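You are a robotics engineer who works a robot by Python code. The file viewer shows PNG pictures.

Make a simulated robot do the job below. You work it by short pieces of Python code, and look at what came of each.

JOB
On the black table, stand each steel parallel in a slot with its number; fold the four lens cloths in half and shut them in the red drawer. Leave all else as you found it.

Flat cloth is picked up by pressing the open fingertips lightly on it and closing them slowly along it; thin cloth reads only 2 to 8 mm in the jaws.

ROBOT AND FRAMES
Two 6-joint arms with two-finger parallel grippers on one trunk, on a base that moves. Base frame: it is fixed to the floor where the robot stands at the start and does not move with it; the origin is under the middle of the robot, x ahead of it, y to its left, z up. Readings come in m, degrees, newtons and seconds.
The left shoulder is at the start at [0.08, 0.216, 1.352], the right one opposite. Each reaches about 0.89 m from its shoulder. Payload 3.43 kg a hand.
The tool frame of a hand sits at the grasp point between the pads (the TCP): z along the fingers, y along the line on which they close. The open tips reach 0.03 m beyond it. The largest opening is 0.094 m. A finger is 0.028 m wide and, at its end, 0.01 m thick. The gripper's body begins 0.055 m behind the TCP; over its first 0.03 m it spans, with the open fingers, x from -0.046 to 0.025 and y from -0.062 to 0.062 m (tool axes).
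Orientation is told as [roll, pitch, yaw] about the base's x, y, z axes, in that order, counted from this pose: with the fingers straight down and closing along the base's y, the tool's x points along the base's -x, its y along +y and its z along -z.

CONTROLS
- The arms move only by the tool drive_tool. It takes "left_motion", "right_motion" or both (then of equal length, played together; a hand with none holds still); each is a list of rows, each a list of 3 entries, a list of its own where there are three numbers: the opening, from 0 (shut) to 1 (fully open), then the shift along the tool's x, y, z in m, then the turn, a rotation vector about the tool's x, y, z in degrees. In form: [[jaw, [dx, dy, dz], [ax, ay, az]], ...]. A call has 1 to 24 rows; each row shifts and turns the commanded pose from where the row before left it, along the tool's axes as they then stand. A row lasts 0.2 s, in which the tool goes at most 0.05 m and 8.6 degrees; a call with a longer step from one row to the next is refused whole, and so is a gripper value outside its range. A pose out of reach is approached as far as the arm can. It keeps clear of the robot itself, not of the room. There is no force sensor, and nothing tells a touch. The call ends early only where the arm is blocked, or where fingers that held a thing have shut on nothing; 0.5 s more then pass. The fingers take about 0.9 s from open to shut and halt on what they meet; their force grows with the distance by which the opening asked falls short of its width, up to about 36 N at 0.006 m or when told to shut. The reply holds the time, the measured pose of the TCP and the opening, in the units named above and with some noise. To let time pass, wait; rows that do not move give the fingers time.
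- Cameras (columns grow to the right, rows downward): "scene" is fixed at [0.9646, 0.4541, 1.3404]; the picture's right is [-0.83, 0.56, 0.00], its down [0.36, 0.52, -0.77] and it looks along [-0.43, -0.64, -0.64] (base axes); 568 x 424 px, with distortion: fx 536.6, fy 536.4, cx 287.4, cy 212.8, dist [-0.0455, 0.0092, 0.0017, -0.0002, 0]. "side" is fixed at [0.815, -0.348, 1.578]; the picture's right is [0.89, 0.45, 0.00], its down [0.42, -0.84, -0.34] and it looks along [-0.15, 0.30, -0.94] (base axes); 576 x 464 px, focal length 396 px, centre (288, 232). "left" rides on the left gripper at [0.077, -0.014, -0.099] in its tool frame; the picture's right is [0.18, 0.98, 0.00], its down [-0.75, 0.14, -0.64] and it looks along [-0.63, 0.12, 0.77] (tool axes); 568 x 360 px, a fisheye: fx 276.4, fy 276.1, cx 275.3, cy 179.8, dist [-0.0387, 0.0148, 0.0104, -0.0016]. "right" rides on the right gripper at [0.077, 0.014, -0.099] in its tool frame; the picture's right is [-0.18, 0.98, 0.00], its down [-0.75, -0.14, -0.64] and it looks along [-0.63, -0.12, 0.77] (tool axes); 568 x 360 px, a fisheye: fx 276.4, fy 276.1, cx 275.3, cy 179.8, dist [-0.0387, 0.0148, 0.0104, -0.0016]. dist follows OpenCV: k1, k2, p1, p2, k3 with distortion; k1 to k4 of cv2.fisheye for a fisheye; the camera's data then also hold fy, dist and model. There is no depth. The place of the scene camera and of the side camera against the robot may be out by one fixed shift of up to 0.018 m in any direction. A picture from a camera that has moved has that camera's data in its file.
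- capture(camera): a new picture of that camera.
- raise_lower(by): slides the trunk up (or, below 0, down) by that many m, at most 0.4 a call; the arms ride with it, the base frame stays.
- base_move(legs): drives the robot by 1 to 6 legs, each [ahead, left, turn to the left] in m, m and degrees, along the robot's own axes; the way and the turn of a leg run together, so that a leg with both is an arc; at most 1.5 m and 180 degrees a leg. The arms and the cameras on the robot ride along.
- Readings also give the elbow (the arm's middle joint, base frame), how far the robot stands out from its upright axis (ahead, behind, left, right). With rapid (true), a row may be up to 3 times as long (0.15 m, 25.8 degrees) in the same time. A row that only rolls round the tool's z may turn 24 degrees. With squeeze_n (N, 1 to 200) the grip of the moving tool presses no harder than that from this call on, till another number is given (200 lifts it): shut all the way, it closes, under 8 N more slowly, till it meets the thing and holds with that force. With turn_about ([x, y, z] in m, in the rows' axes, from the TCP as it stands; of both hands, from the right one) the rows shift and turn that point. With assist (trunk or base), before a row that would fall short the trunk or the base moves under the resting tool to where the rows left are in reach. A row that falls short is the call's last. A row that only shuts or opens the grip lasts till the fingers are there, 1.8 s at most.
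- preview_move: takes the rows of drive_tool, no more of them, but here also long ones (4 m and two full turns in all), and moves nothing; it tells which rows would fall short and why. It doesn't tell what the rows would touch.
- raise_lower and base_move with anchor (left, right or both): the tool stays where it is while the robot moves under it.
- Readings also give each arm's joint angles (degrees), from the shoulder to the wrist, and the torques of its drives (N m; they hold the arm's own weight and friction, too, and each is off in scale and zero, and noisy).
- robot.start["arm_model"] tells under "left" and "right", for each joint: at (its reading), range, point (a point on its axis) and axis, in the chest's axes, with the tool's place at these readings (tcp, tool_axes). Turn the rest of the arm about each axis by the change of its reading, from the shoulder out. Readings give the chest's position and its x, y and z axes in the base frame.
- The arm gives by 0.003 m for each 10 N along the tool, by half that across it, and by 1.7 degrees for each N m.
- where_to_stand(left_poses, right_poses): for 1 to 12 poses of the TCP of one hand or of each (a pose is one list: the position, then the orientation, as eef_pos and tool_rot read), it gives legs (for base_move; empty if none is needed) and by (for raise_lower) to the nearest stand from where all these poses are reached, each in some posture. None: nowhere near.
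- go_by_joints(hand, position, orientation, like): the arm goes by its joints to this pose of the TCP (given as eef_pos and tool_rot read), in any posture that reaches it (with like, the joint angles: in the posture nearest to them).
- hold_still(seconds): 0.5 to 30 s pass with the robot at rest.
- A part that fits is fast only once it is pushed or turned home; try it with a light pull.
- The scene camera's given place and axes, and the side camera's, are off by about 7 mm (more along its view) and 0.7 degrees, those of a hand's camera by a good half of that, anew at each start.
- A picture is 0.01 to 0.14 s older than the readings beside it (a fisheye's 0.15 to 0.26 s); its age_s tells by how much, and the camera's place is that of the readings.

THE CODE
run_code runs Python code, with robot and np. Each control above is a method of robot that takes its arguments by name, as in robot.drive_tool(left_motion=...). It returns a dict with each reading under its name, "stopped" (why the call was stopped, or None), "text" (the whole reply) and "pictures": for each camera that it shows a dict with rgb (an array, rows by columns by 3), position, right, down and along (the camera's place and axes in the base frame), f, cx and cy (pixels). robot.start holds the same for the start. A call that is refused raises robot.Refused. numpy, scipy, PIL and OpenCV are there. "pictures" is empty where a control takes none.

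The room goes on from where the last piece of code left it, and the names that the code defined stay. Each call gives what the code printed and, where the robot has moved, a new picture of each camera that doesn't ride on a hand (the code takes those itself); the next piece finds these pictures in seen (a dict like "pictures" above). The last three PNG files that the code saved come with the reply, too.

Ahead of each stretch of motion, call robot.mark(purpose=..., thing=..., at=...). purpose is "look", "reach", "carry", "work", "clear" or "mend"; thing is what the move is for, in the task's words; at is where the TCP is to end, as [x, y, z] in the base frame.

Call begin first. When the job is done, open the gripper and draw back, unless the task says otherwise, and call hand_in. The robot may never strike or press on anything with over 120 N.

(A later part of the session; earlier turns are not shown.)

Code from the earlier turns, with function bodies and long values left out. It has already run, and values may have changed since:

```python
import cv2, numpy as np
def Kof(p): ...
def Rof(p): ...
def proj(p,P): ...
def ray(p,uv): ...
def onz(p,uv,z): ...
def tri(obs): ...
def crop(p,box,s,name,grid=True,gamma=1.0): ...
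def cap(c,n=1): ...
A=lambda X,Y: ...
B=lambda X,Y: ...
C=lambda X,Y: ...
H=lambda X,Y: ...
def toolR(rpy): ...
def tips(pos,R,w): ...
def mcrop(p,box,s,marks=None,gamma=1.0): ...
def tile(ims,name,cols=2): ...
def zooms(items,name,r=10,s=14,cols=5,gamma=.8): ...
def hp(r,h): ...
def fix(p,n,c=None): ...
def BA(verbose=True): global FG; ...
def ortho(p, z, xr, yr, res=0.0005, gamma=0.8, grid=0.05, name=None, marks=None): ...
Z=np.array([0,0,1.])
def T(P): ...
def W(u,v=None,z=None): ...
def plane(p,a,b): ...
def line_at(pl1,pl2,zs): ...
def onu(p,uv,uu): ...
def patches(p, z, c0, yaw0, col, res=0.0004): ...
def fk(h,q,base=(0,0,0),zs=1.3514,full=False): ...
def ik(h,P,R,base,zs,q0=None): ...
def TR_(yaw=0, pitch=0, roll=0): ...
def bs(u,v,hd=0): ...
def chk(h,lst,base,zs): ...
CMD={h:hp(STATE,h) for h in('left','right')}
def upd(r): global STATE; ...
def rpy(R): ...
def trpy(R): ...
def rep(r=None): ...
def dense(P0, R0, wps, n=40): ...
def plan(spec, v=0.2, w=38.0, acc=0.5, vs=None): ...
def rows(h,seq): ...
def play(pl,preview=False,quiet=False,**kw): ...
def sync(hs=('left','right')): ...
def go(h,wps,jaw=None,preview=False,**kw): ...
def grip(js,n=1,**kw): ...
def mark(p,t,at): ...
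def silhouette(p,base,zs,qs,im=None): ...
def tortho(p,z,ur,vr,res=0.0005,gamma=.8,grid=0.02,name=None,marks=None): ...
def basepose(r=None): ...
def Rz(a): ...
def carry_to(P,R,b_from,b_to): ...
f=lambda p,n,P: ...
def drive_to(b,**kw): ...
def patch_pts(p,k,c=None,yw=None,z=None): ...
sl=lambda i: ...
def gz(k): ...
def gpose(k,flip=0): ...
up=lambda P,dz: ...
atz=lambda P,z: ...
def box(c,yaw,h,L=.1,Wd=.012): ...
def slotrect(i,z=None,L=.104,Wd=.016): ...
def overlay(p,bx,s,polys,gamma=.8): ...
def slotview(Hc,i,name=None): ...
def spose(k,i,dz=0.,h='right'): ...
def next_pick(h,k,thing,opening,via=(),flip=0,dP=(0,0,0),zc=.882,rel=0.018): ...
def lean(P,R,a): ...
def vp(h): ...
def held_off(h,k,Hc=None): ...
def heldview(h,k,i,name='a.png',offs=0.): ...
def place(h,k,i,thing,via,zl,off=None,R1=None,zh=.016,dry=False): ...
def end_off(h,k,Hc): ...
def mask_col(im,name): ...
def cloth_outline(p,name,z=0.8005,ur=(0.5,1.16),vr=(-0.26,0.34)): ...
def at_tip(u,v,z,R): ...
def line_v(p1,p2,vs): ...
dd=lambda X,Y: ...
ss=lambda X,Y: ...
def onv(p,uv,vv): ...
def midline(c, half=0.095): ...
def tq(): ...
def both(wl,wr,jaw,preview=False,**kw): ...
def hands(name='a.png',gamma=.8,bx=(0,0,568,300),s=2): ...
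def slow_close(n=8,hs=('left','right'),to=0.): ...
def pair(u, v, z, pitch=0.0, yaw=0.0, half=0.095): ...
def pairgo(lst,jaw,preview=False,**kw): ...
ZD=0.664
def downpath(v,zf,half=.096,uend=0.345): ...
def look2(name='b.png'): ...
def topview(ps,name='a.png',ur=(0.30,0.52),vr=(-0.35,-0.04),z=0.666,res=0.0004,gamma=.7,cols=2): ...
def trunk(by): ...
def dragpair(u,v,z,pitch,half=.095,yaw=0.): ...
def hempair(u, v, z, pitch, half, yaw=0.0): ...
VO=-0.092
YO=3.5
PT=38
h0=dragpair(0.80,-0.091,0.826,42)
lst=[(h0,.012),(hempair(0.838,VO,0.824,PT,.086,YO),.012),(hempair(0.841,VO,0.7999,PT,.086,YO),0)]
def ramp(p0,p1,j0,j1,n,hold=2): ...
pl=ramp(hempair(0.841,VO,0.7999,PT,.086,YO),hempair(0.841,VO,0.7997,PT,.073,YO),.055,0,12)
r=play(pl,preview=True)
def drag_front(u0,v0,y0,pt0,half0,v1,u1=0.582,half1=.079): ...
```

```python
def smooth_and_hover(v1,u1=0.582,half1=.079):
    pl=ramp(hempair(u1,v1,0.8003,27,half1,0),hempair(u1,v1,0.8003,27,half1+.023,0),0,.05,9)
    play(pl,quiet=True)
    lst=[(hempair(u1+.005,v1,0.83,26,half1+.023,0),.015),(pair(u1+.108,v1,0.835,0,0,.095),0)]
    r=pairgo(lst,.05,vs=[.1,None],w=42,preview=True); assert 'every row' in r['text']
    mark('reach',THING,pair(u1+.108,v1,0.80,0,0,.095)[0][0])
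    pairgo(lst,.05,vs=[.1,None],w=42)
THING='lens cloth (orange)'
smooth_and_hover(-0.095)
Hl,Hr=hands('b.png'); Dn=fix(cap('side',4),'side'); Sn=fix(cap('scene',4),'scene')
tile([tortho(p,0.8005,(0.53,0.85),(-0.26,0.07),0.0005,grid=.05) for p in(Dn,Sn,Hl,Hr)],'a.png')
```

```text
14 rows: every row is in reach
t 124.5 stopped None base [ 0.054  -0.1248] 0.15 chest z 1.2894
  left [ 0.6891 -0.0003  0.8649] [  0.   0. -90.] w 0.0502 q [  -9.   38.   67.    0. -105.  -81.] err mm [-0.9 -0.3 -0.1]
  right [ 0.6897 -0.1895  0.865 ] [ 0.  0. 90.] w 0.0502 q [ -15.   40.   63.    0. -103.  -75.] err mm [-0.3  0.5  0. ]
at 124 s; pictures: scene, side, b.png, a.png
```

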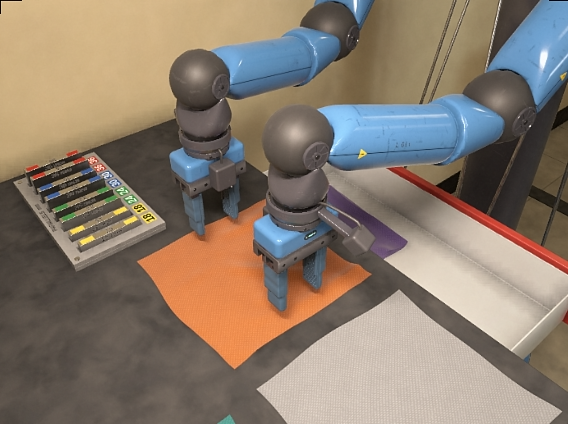

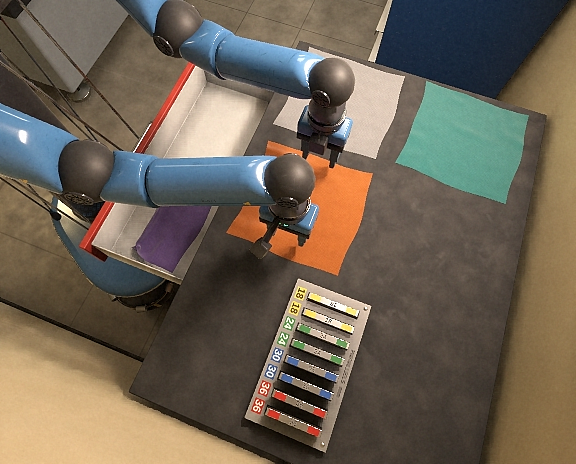

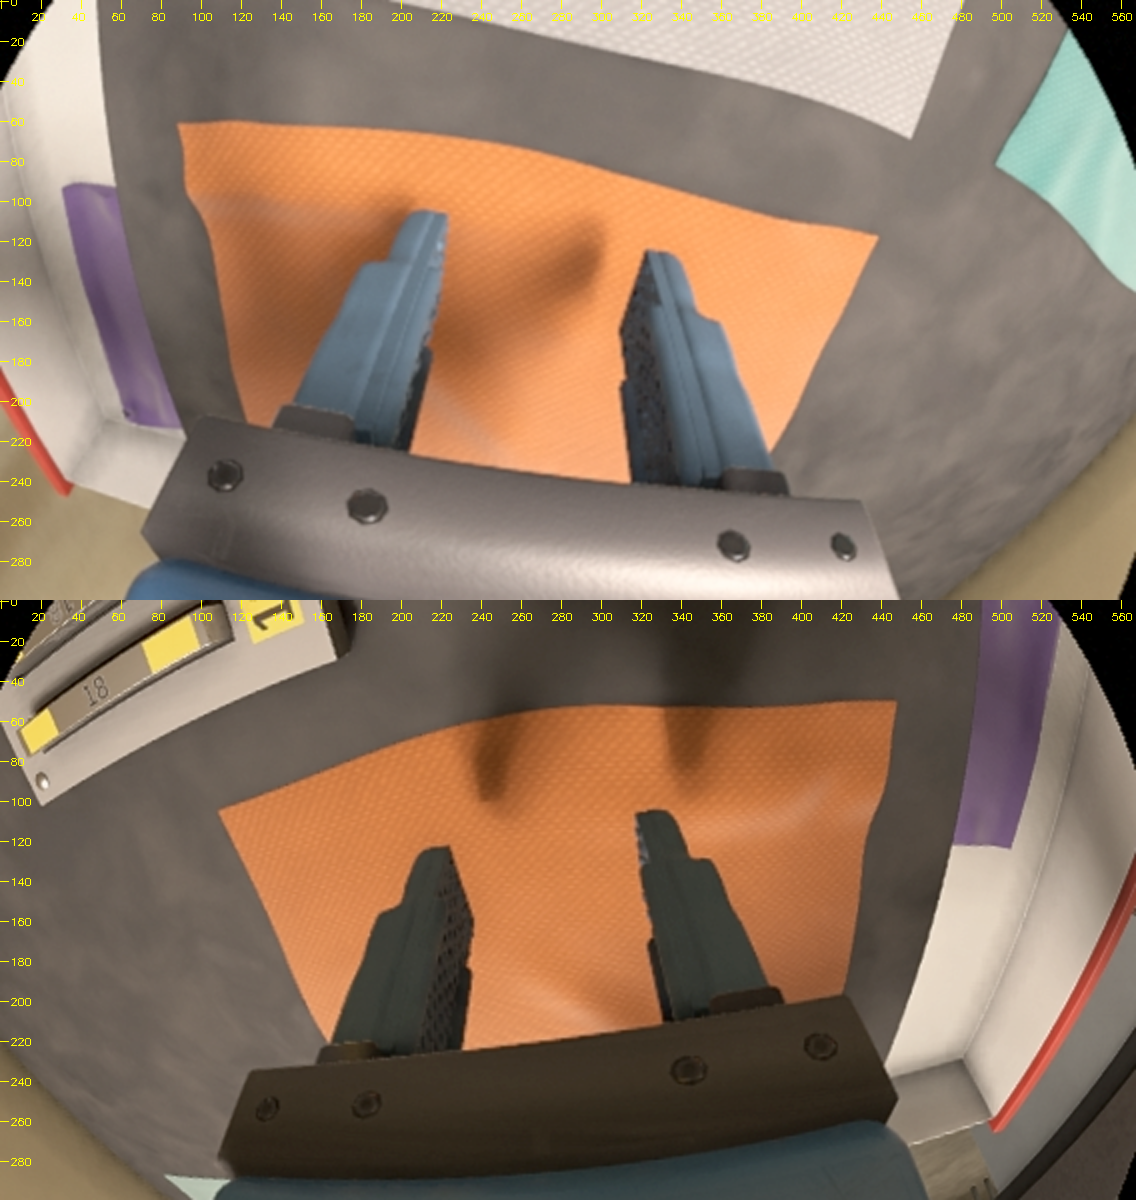

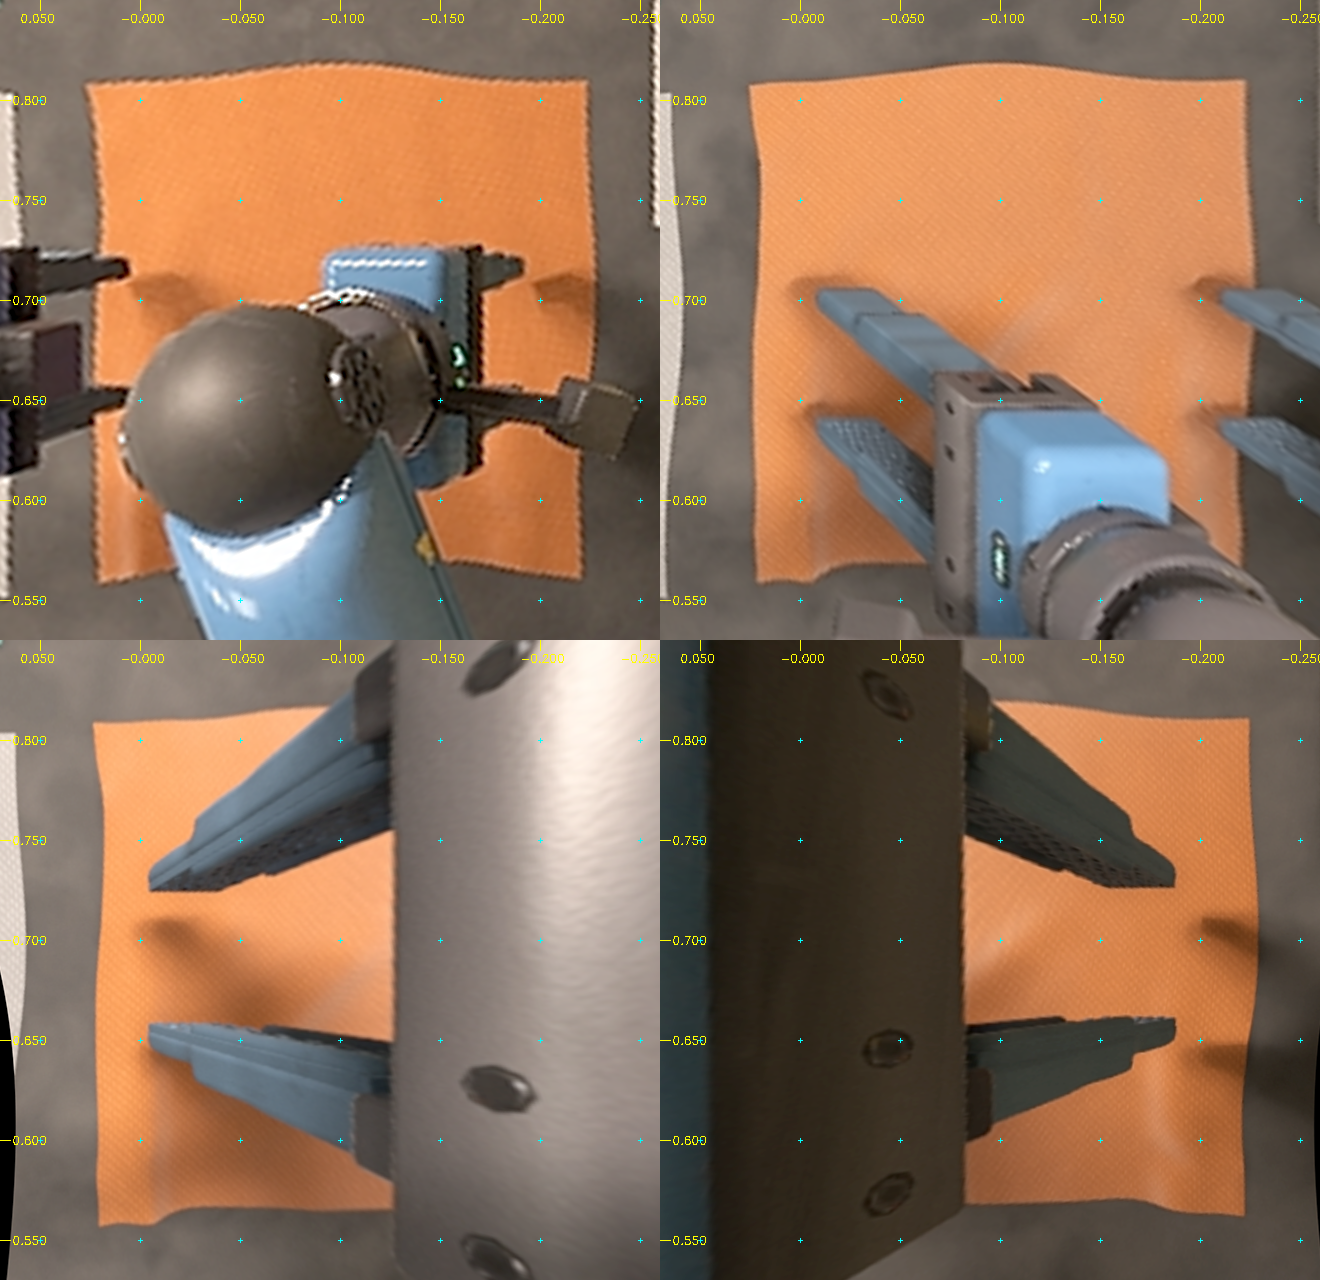

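```python
def pinch_mid(u,v,yaw,thing,op=.046,zp=0.8000):
    mark('reach',thing,pair(u,v,zp,0,yaw,.094)[0][0])
    pairgo([(pair(u,v,0.812,0,yaw,.094),.004),(pair(u,v,zp,0,yaw,.094),0)],op,vs=[.1,.025]); print(tq())
    mark('work',thing,pair(u,v,zp,0,yaw,.096)[0][0])
    play(ramp(pair(u,v,zp,0,yaw,.094),pair(u,v,zp-.0002,0,yaw,.0965),op,0,11))
def flatviews(ur,vr,name='a.png'):
    Hl,Hr=hands('b.png'); Dn=fix(cap('side',4),'side'); Sn=fix(cap('scene',4),'scene')
    tile([tortho(p,0.8005,ur,vr,0.0005,grid=.05) for p in(Dn,Sn,Hl,Hr)],name); return Dn,Sn,Hl,Hr
pinch_mid(0.686,-0.1035,0.8,THING)
Dn,Sn,Hl,Hr=flatviews((0.53,0.85),(-0.26,0.07))
```

```text
t 125.8 stopped None base [ 0.0541 -0.1249] 0.15 chest z 1.2896
  left [ 0.6843 -0.0095  0.8311] [  0.1   0.  -89.2] w 0.0461 q [ -10.   36.   63.    0. -100.  -79.] err mm [-0.4  0.   1.1]
  right [ 0.6877 -0.1974  0.8313] [ 0.   0.1 90.6] w 0.0462 q [-14.  39.  59.  -0. -98. -76.] err mm [0.3 0.1 1.3]
{'left': array([16.17,  5.69]), 'right': array([25.82,  6.11])}
t 131.6 stopped None base [ 0.054  -0.1248] 0.15 chest z 1.2895
  left [ 0.6838 -0.0076  0.8311] [  0.2   0.1 -89.1] w 0.0 q [ -10.   36.   64.   -0. -100.  -79.] err mm [-0.9 -0.6  1.3]
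  right [ 0.6868 -0.1991  0.8314] [-0.2  0.1 90.6] w 0.0019 q [-14.  38.  60.  -0. -98. -76.] err mm [-0.6  0.9  1.6]
at 132 s; pictures: scene, side, b.png, a.png
```

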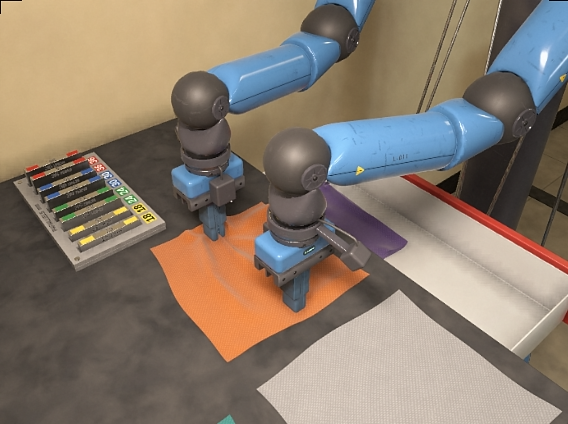

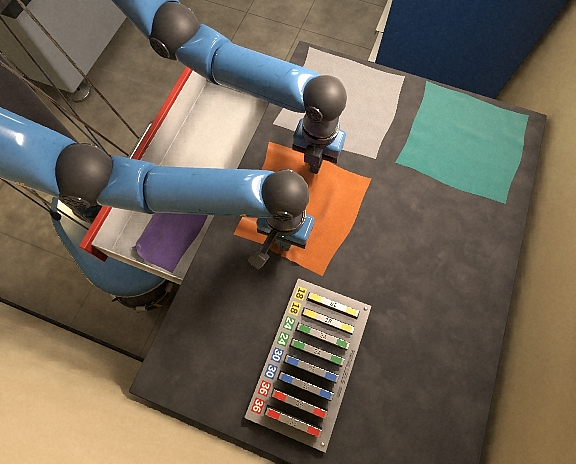

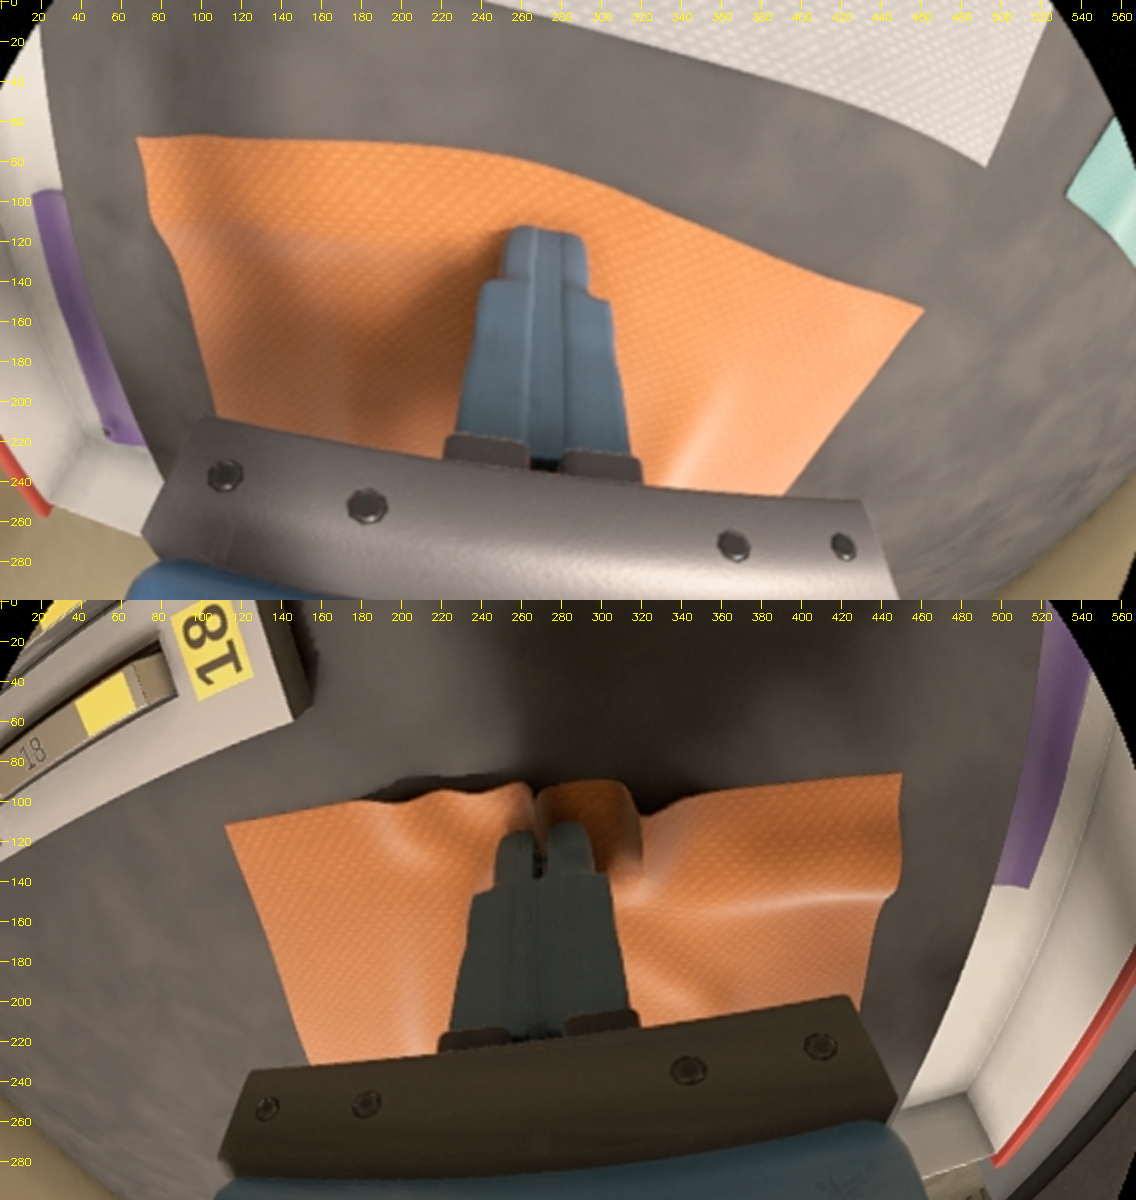

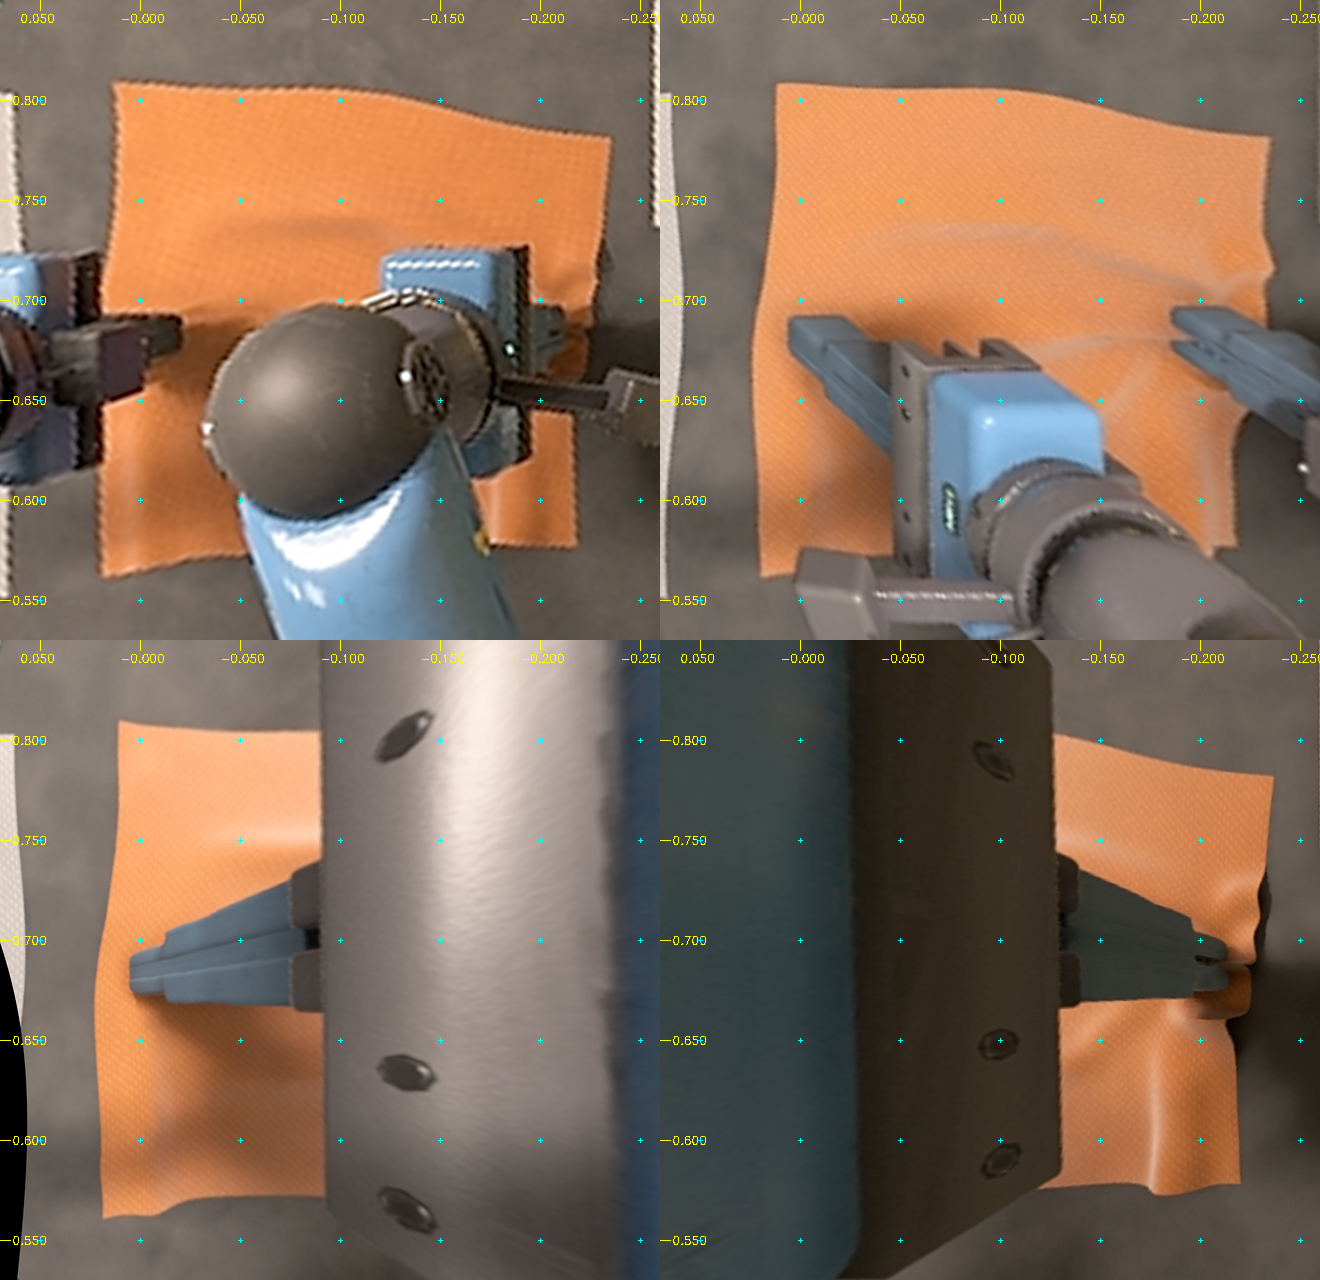

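```python
def close_one(h,op,n=10,dz=0.):
    P,R=CMD[h]
    return play({h:[(P-Z*dz*t,R,op*(1-t)) for t in np.arange(1,n+1)/n]})
P,R=CMD['left']; Pn=W(0.685,-0.010,0.8291)
mark('mend',THING,Pn)
play({'left':[(up(P,.005),R,0),(up(P,.009),R,.03),(up(Pn,.011),R,.062),(up(Pn,.010),R,.062),(up(Pn,.007),R,.062),(up(Pn,.003),R,.062),(Pn,R,.062)]}); print(tq())
close_one('left',.062,8)
Dn,Sn,Hl,Hr=flatviews((0.53,0.85),(-0.26,0.07))
```

```text
t 133.2 stopped None base [ 0.0541 -0.1248] 0.15 chest z 1.2895
  left [ 0.6841 -0.0105  0.8311] [  0.1   0.1 -89.1] w 0.0622 q [ -11.   36.   63.   -0. -100.  -79.] err mm [-0.9 -0.5  2. ]
  right [ 0.6868 -0.1991  0.8314] [-0.2  0.1 90.6] w 0.0019 q [-14.  38.  60.  -0. -98. -76.] err mm [-0.6  0.9  1.6]
{'left': array([16.38,  5.83]), 'right': array([24.25,  5.82])}
t 137.3 stopped None base [ 0.054  -0.1248] 0.15 chest z 1.2894
  left [ 0.6838 -0.0104  0.8311] [  0.    0.  -89.1] w 0.002 q [ -10.   36.   63.    0. -100.  -79.] err mm [-1.2 -0.4  2. ]
  right [ 0.6867 -0.1992  0.8314] [-0.2  0.1 90.6] w 0.0019 q [-14.  38.  60.  -0. -98. -76.] err mm [-0.7  0.8  1.6]
at 137 s; pictures: scene, side, b.png, a.png
```

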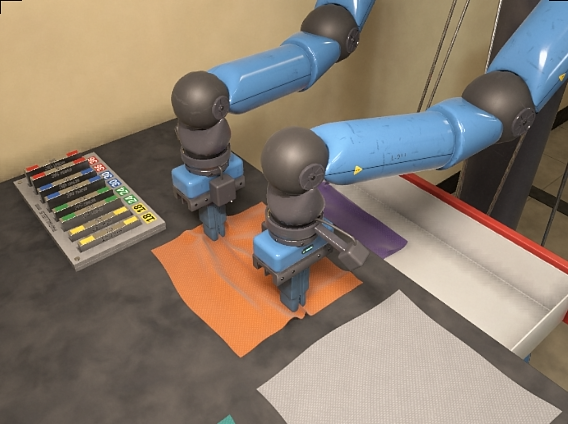

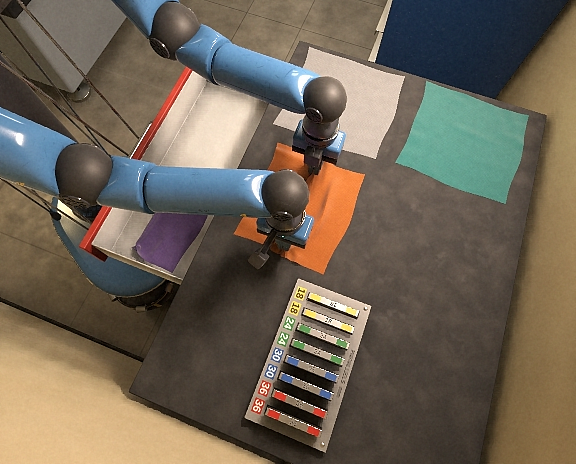

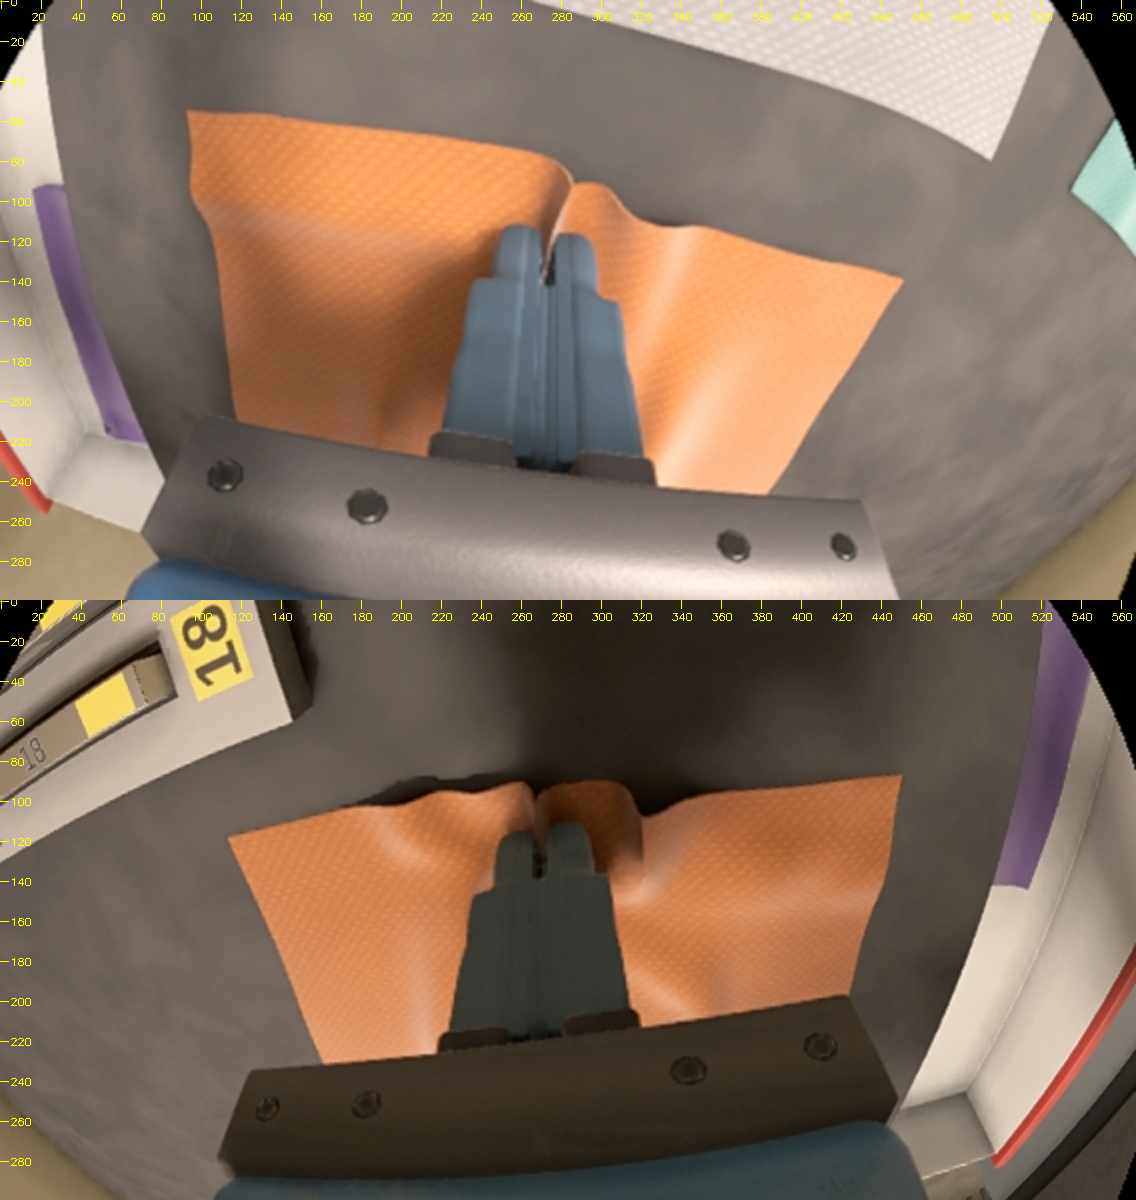

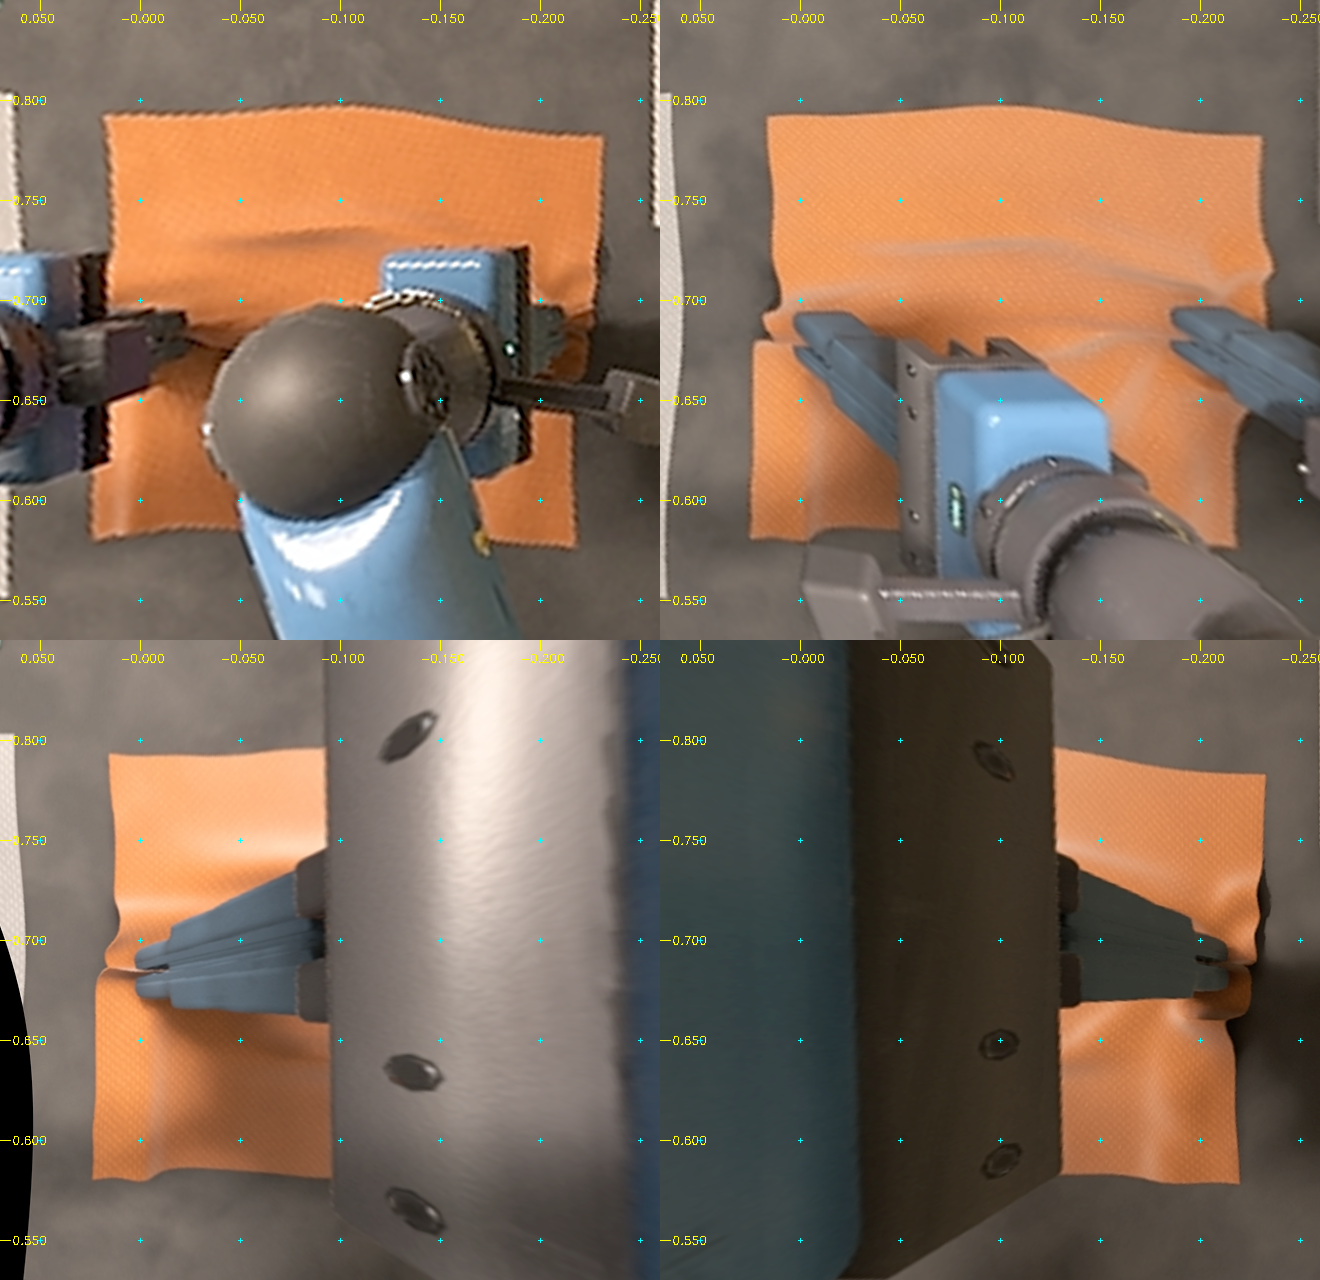

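```python
def lift_carry(u,v,yaw,vt,thing,half=.0955,p1=19,p2=28):
    lst=[(pair(u,v,0.87,6,yaw,half),.03),(pair(u-.008,v,0.926,p1,yaw,half),.02),(pair(0.495,vt,0.926,p2,0,half+.001),0)]
    r=pairgo(lst,0,preview=True); assert 'every row' in r['text']
    mark('work',thing,lst[-1][0][0][0])
    pairgo(lst,0,vs=[.08,.08,.12],acc=.25)
def downpath2(v,zf,half=.0965):
    return [(pair(0.494,v,zf+0.138,15,0,half),.02),(pair(0.456,v,zf+0.097,9,0,half),.03),(pair(0.392,v,zf+0.03,2,0,half),.02),(pair(0.361,v,zf+0.011,0,0,half),0)]
lift_carry(0.686,-0.105,0.8,-0.189,THING)
Hl,Hr=hands()
Dn=fix(cap('side',4),'side'); Sn=fix(cap('scene',4),'scene')
tile([mcrop(Dn,(110,110,310,320),4,gamma=.8),mcrop(Sn,(220,40,440,250),4,gamma=.8)],'b.png')
r=pairgo(downpath2(-0.189,ZD),0,preview=True)
```

```text
11 rows: every row is in reach
t 141.6 stopped None base [ 0.054  -0.1248] 0.15 chest z 1.2894
  left [ 0.4802 -0.0931  0.952 ] [ 27.9  -0.2 -89.8] w 0.0019 q [ -36.    5.  131.  -17. -112.  -64.] err mm [-0.7 -0.6 -0.5]
  right [ 0.4803 -0.2847  0.9523] [-28.1   0.1  90. ] w 0.0019 q [ -12.   -3.  141.   -6. -110.  -81.] err mm [-0.6  0.8 -0.2]
9 rows: every row is in reach
at 142 s; pictures: scene, side, a.png, b.png
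```

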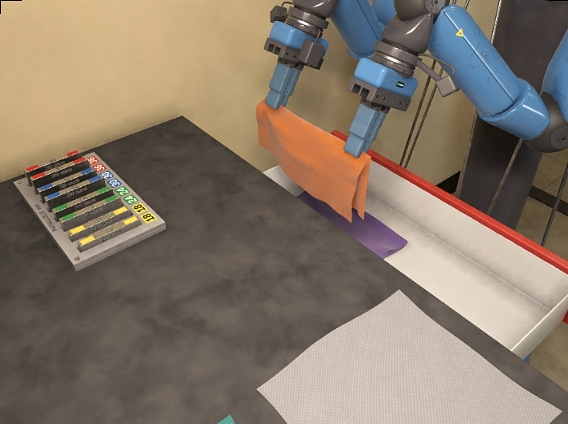

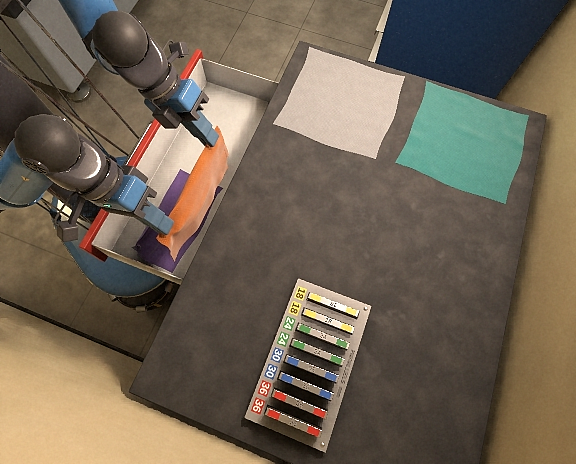

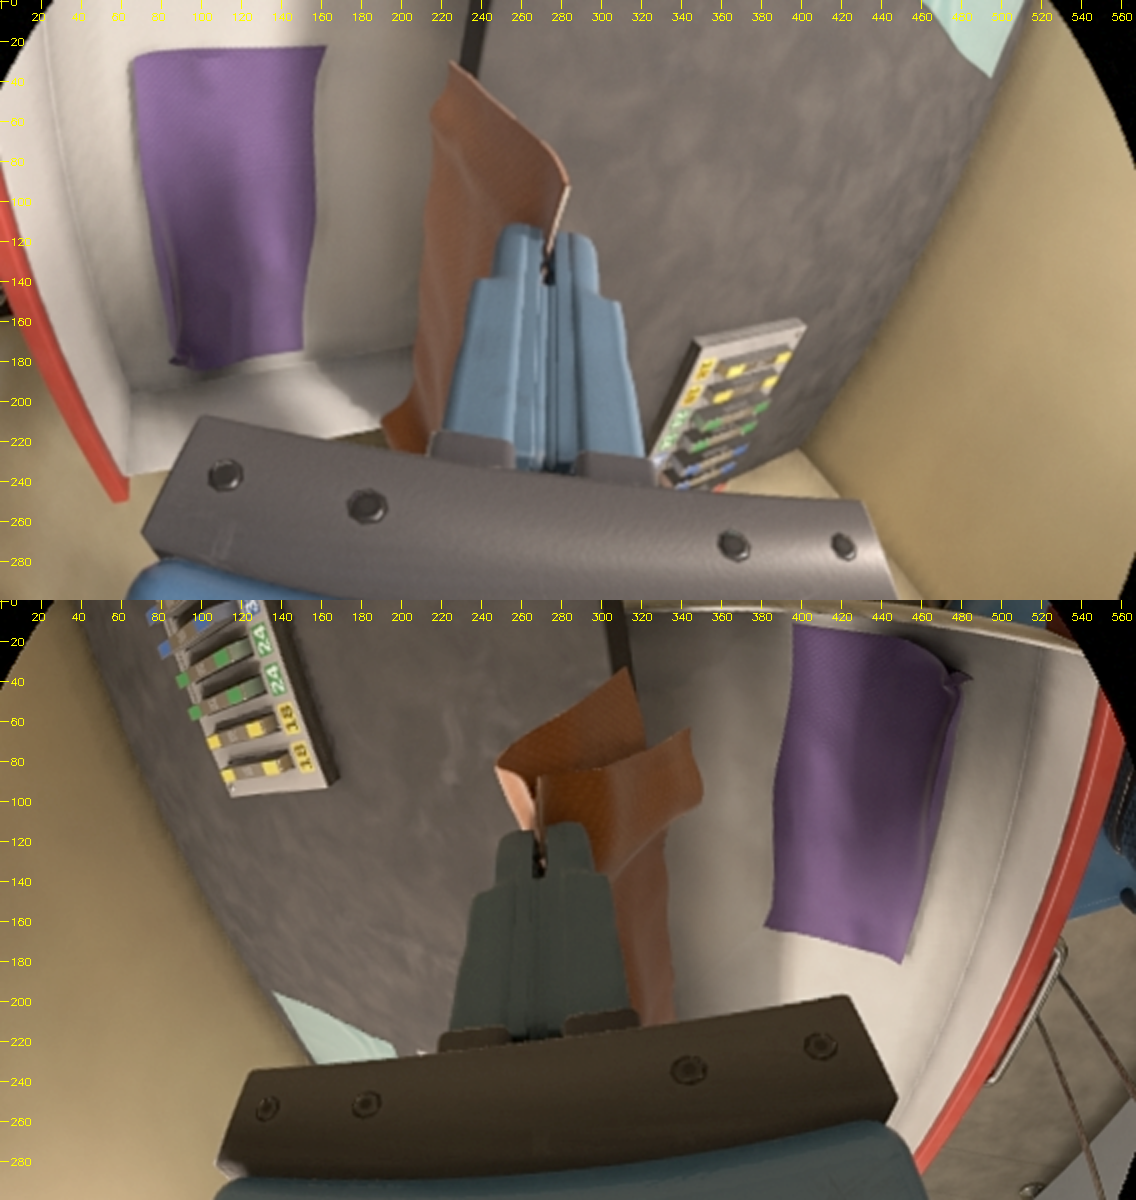

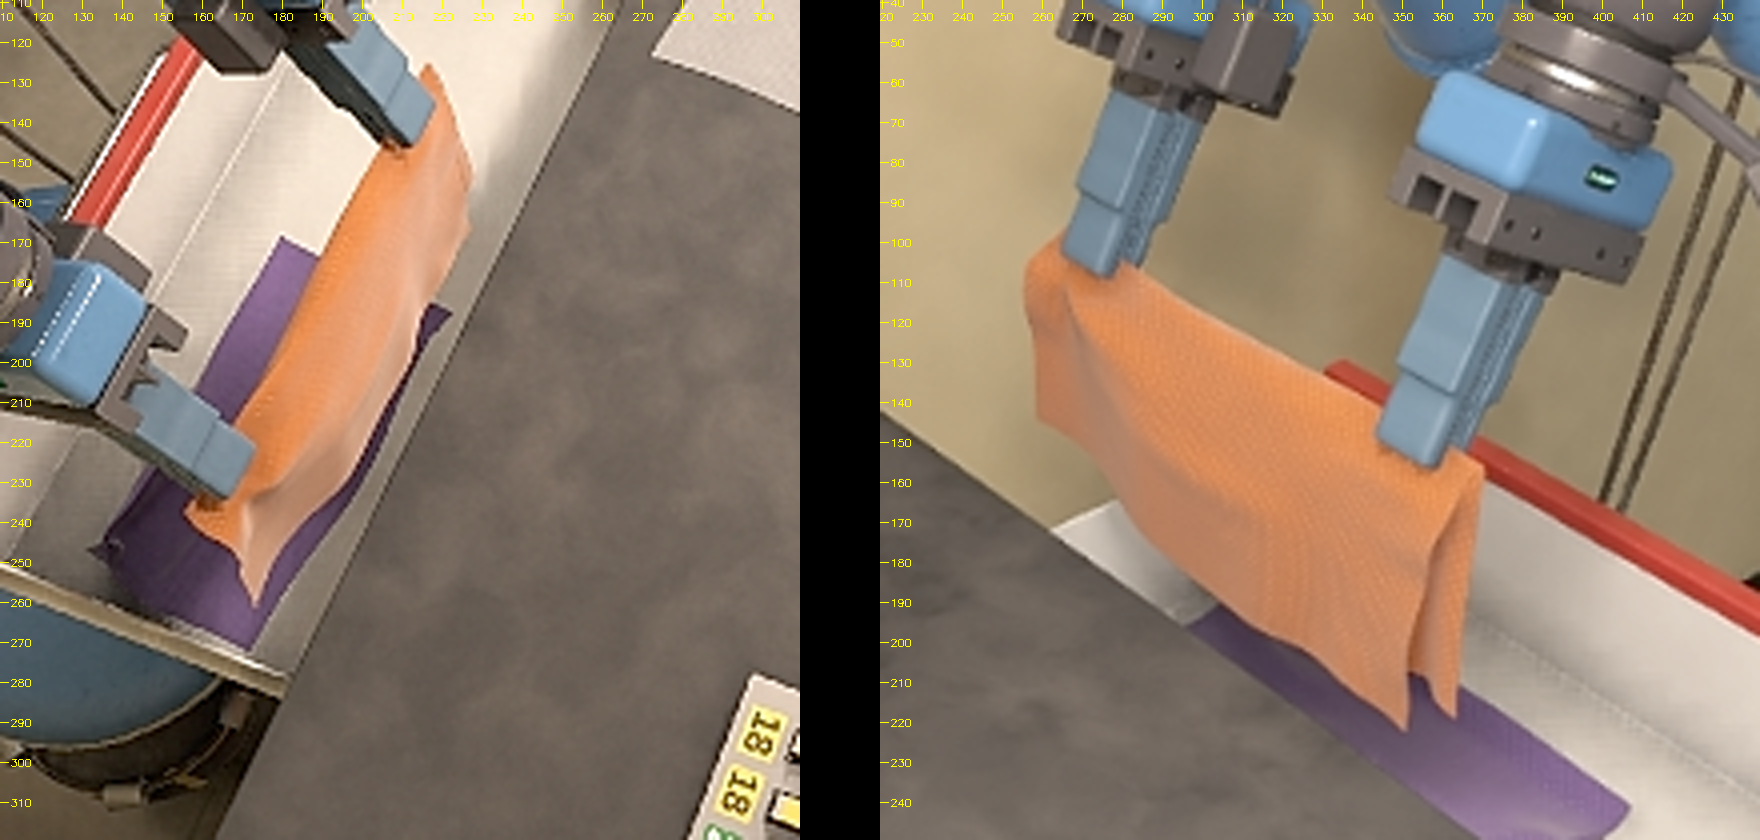

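```python
for n,ob in [('L near',[(Sn,(363,219.3)),(Hl,(224,30))]),('L far',[(Sn,(351,222)),(Dn,(227.7,152))]),('R far',[(Sn,(258,144)),(Dn,(173,261)),(Hr,(312,33))]),('R near',[(Hr,(344,64)),(Hl,(190,212))]),('R near pleat',[(Hr,(350,99)),(Hl,(190,212))]),('purple tip',[(Hr,(486,39)),(Dn,(131.3,246.5)),(Hl,(83,180))])]:
    X,e=tri(ob); print(n,T(X),e)
tile([mcrop(Hr,(370,0,510,200),6,gamma=.6),mcrop(Hl,(50,10,180,200),6,gamma=.6)],'a.png')
```

```text
L near [ 0.4977 -0.0574  0.8209] [0.0004, 0.0004]
L far [ 0.507  -0.061   0.8258] [0.0116, 0.0116]
R far [ 0.501  -0.3234  0.835 ] [0.001, 0.002, 0.0016]
R near [ 0.4856 -0.2871  0.7983] [0.0033, 0.0033]
R near pleat [ 0.4782 -0.2613  0.8203] [0.0014, 0.0014]
purple tip [ 0.3304 -0.3018  0.6761] [0.0029, 0.0012, 0.0022]
at 142 s; pictures: a.png
```

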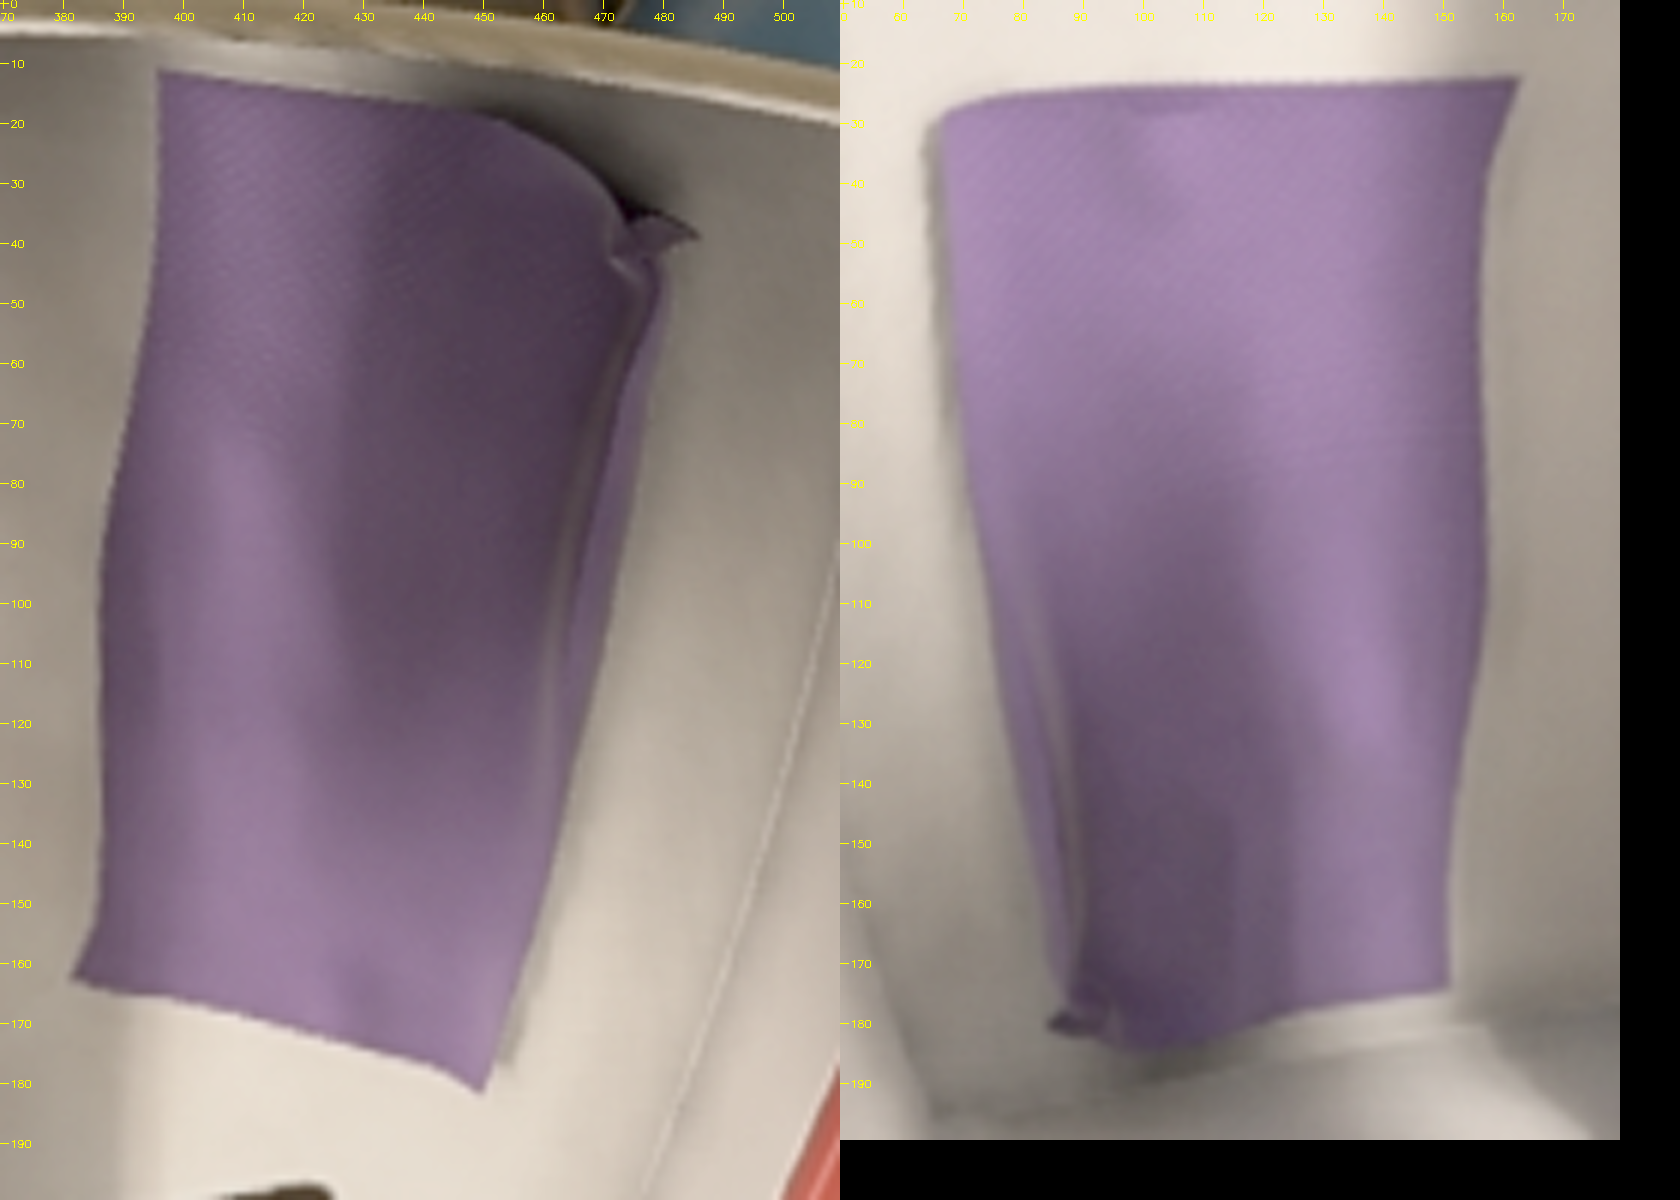

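```python
dn=downpath2(-0.189,ZD)
mark('carry',THING,dn[-1][0][0][0])
pairgo(dn,0,vs=[.12,.08,.08,.05],acc=.25)
Hl,Hr=hands('b.png'); Dn,Sn=look2('c.png'); topview([Dn,Hl])
```

```text
t 146.6 stopped None base [ 0.054  -0.1248] 0.15 chest z 1.2894
  left [ 0.3605 -0.0936  0.7049] [  0.3  -0.2 -90. ] w 0.0019 q [-39. -10. 104.   0. -93. -51.] err mm [-0.5 -1.1 -0.1]
  right [ 0.361  -0.2853  0.7046] [-0.1  0.  90.2] w 0.0019 q [-13. -19. 111.  -0. -92. -77.] err mm [ 0.   0.2 -0.4]
at 147 s; pictures: scene, side, b.png, c.png, a.png
```

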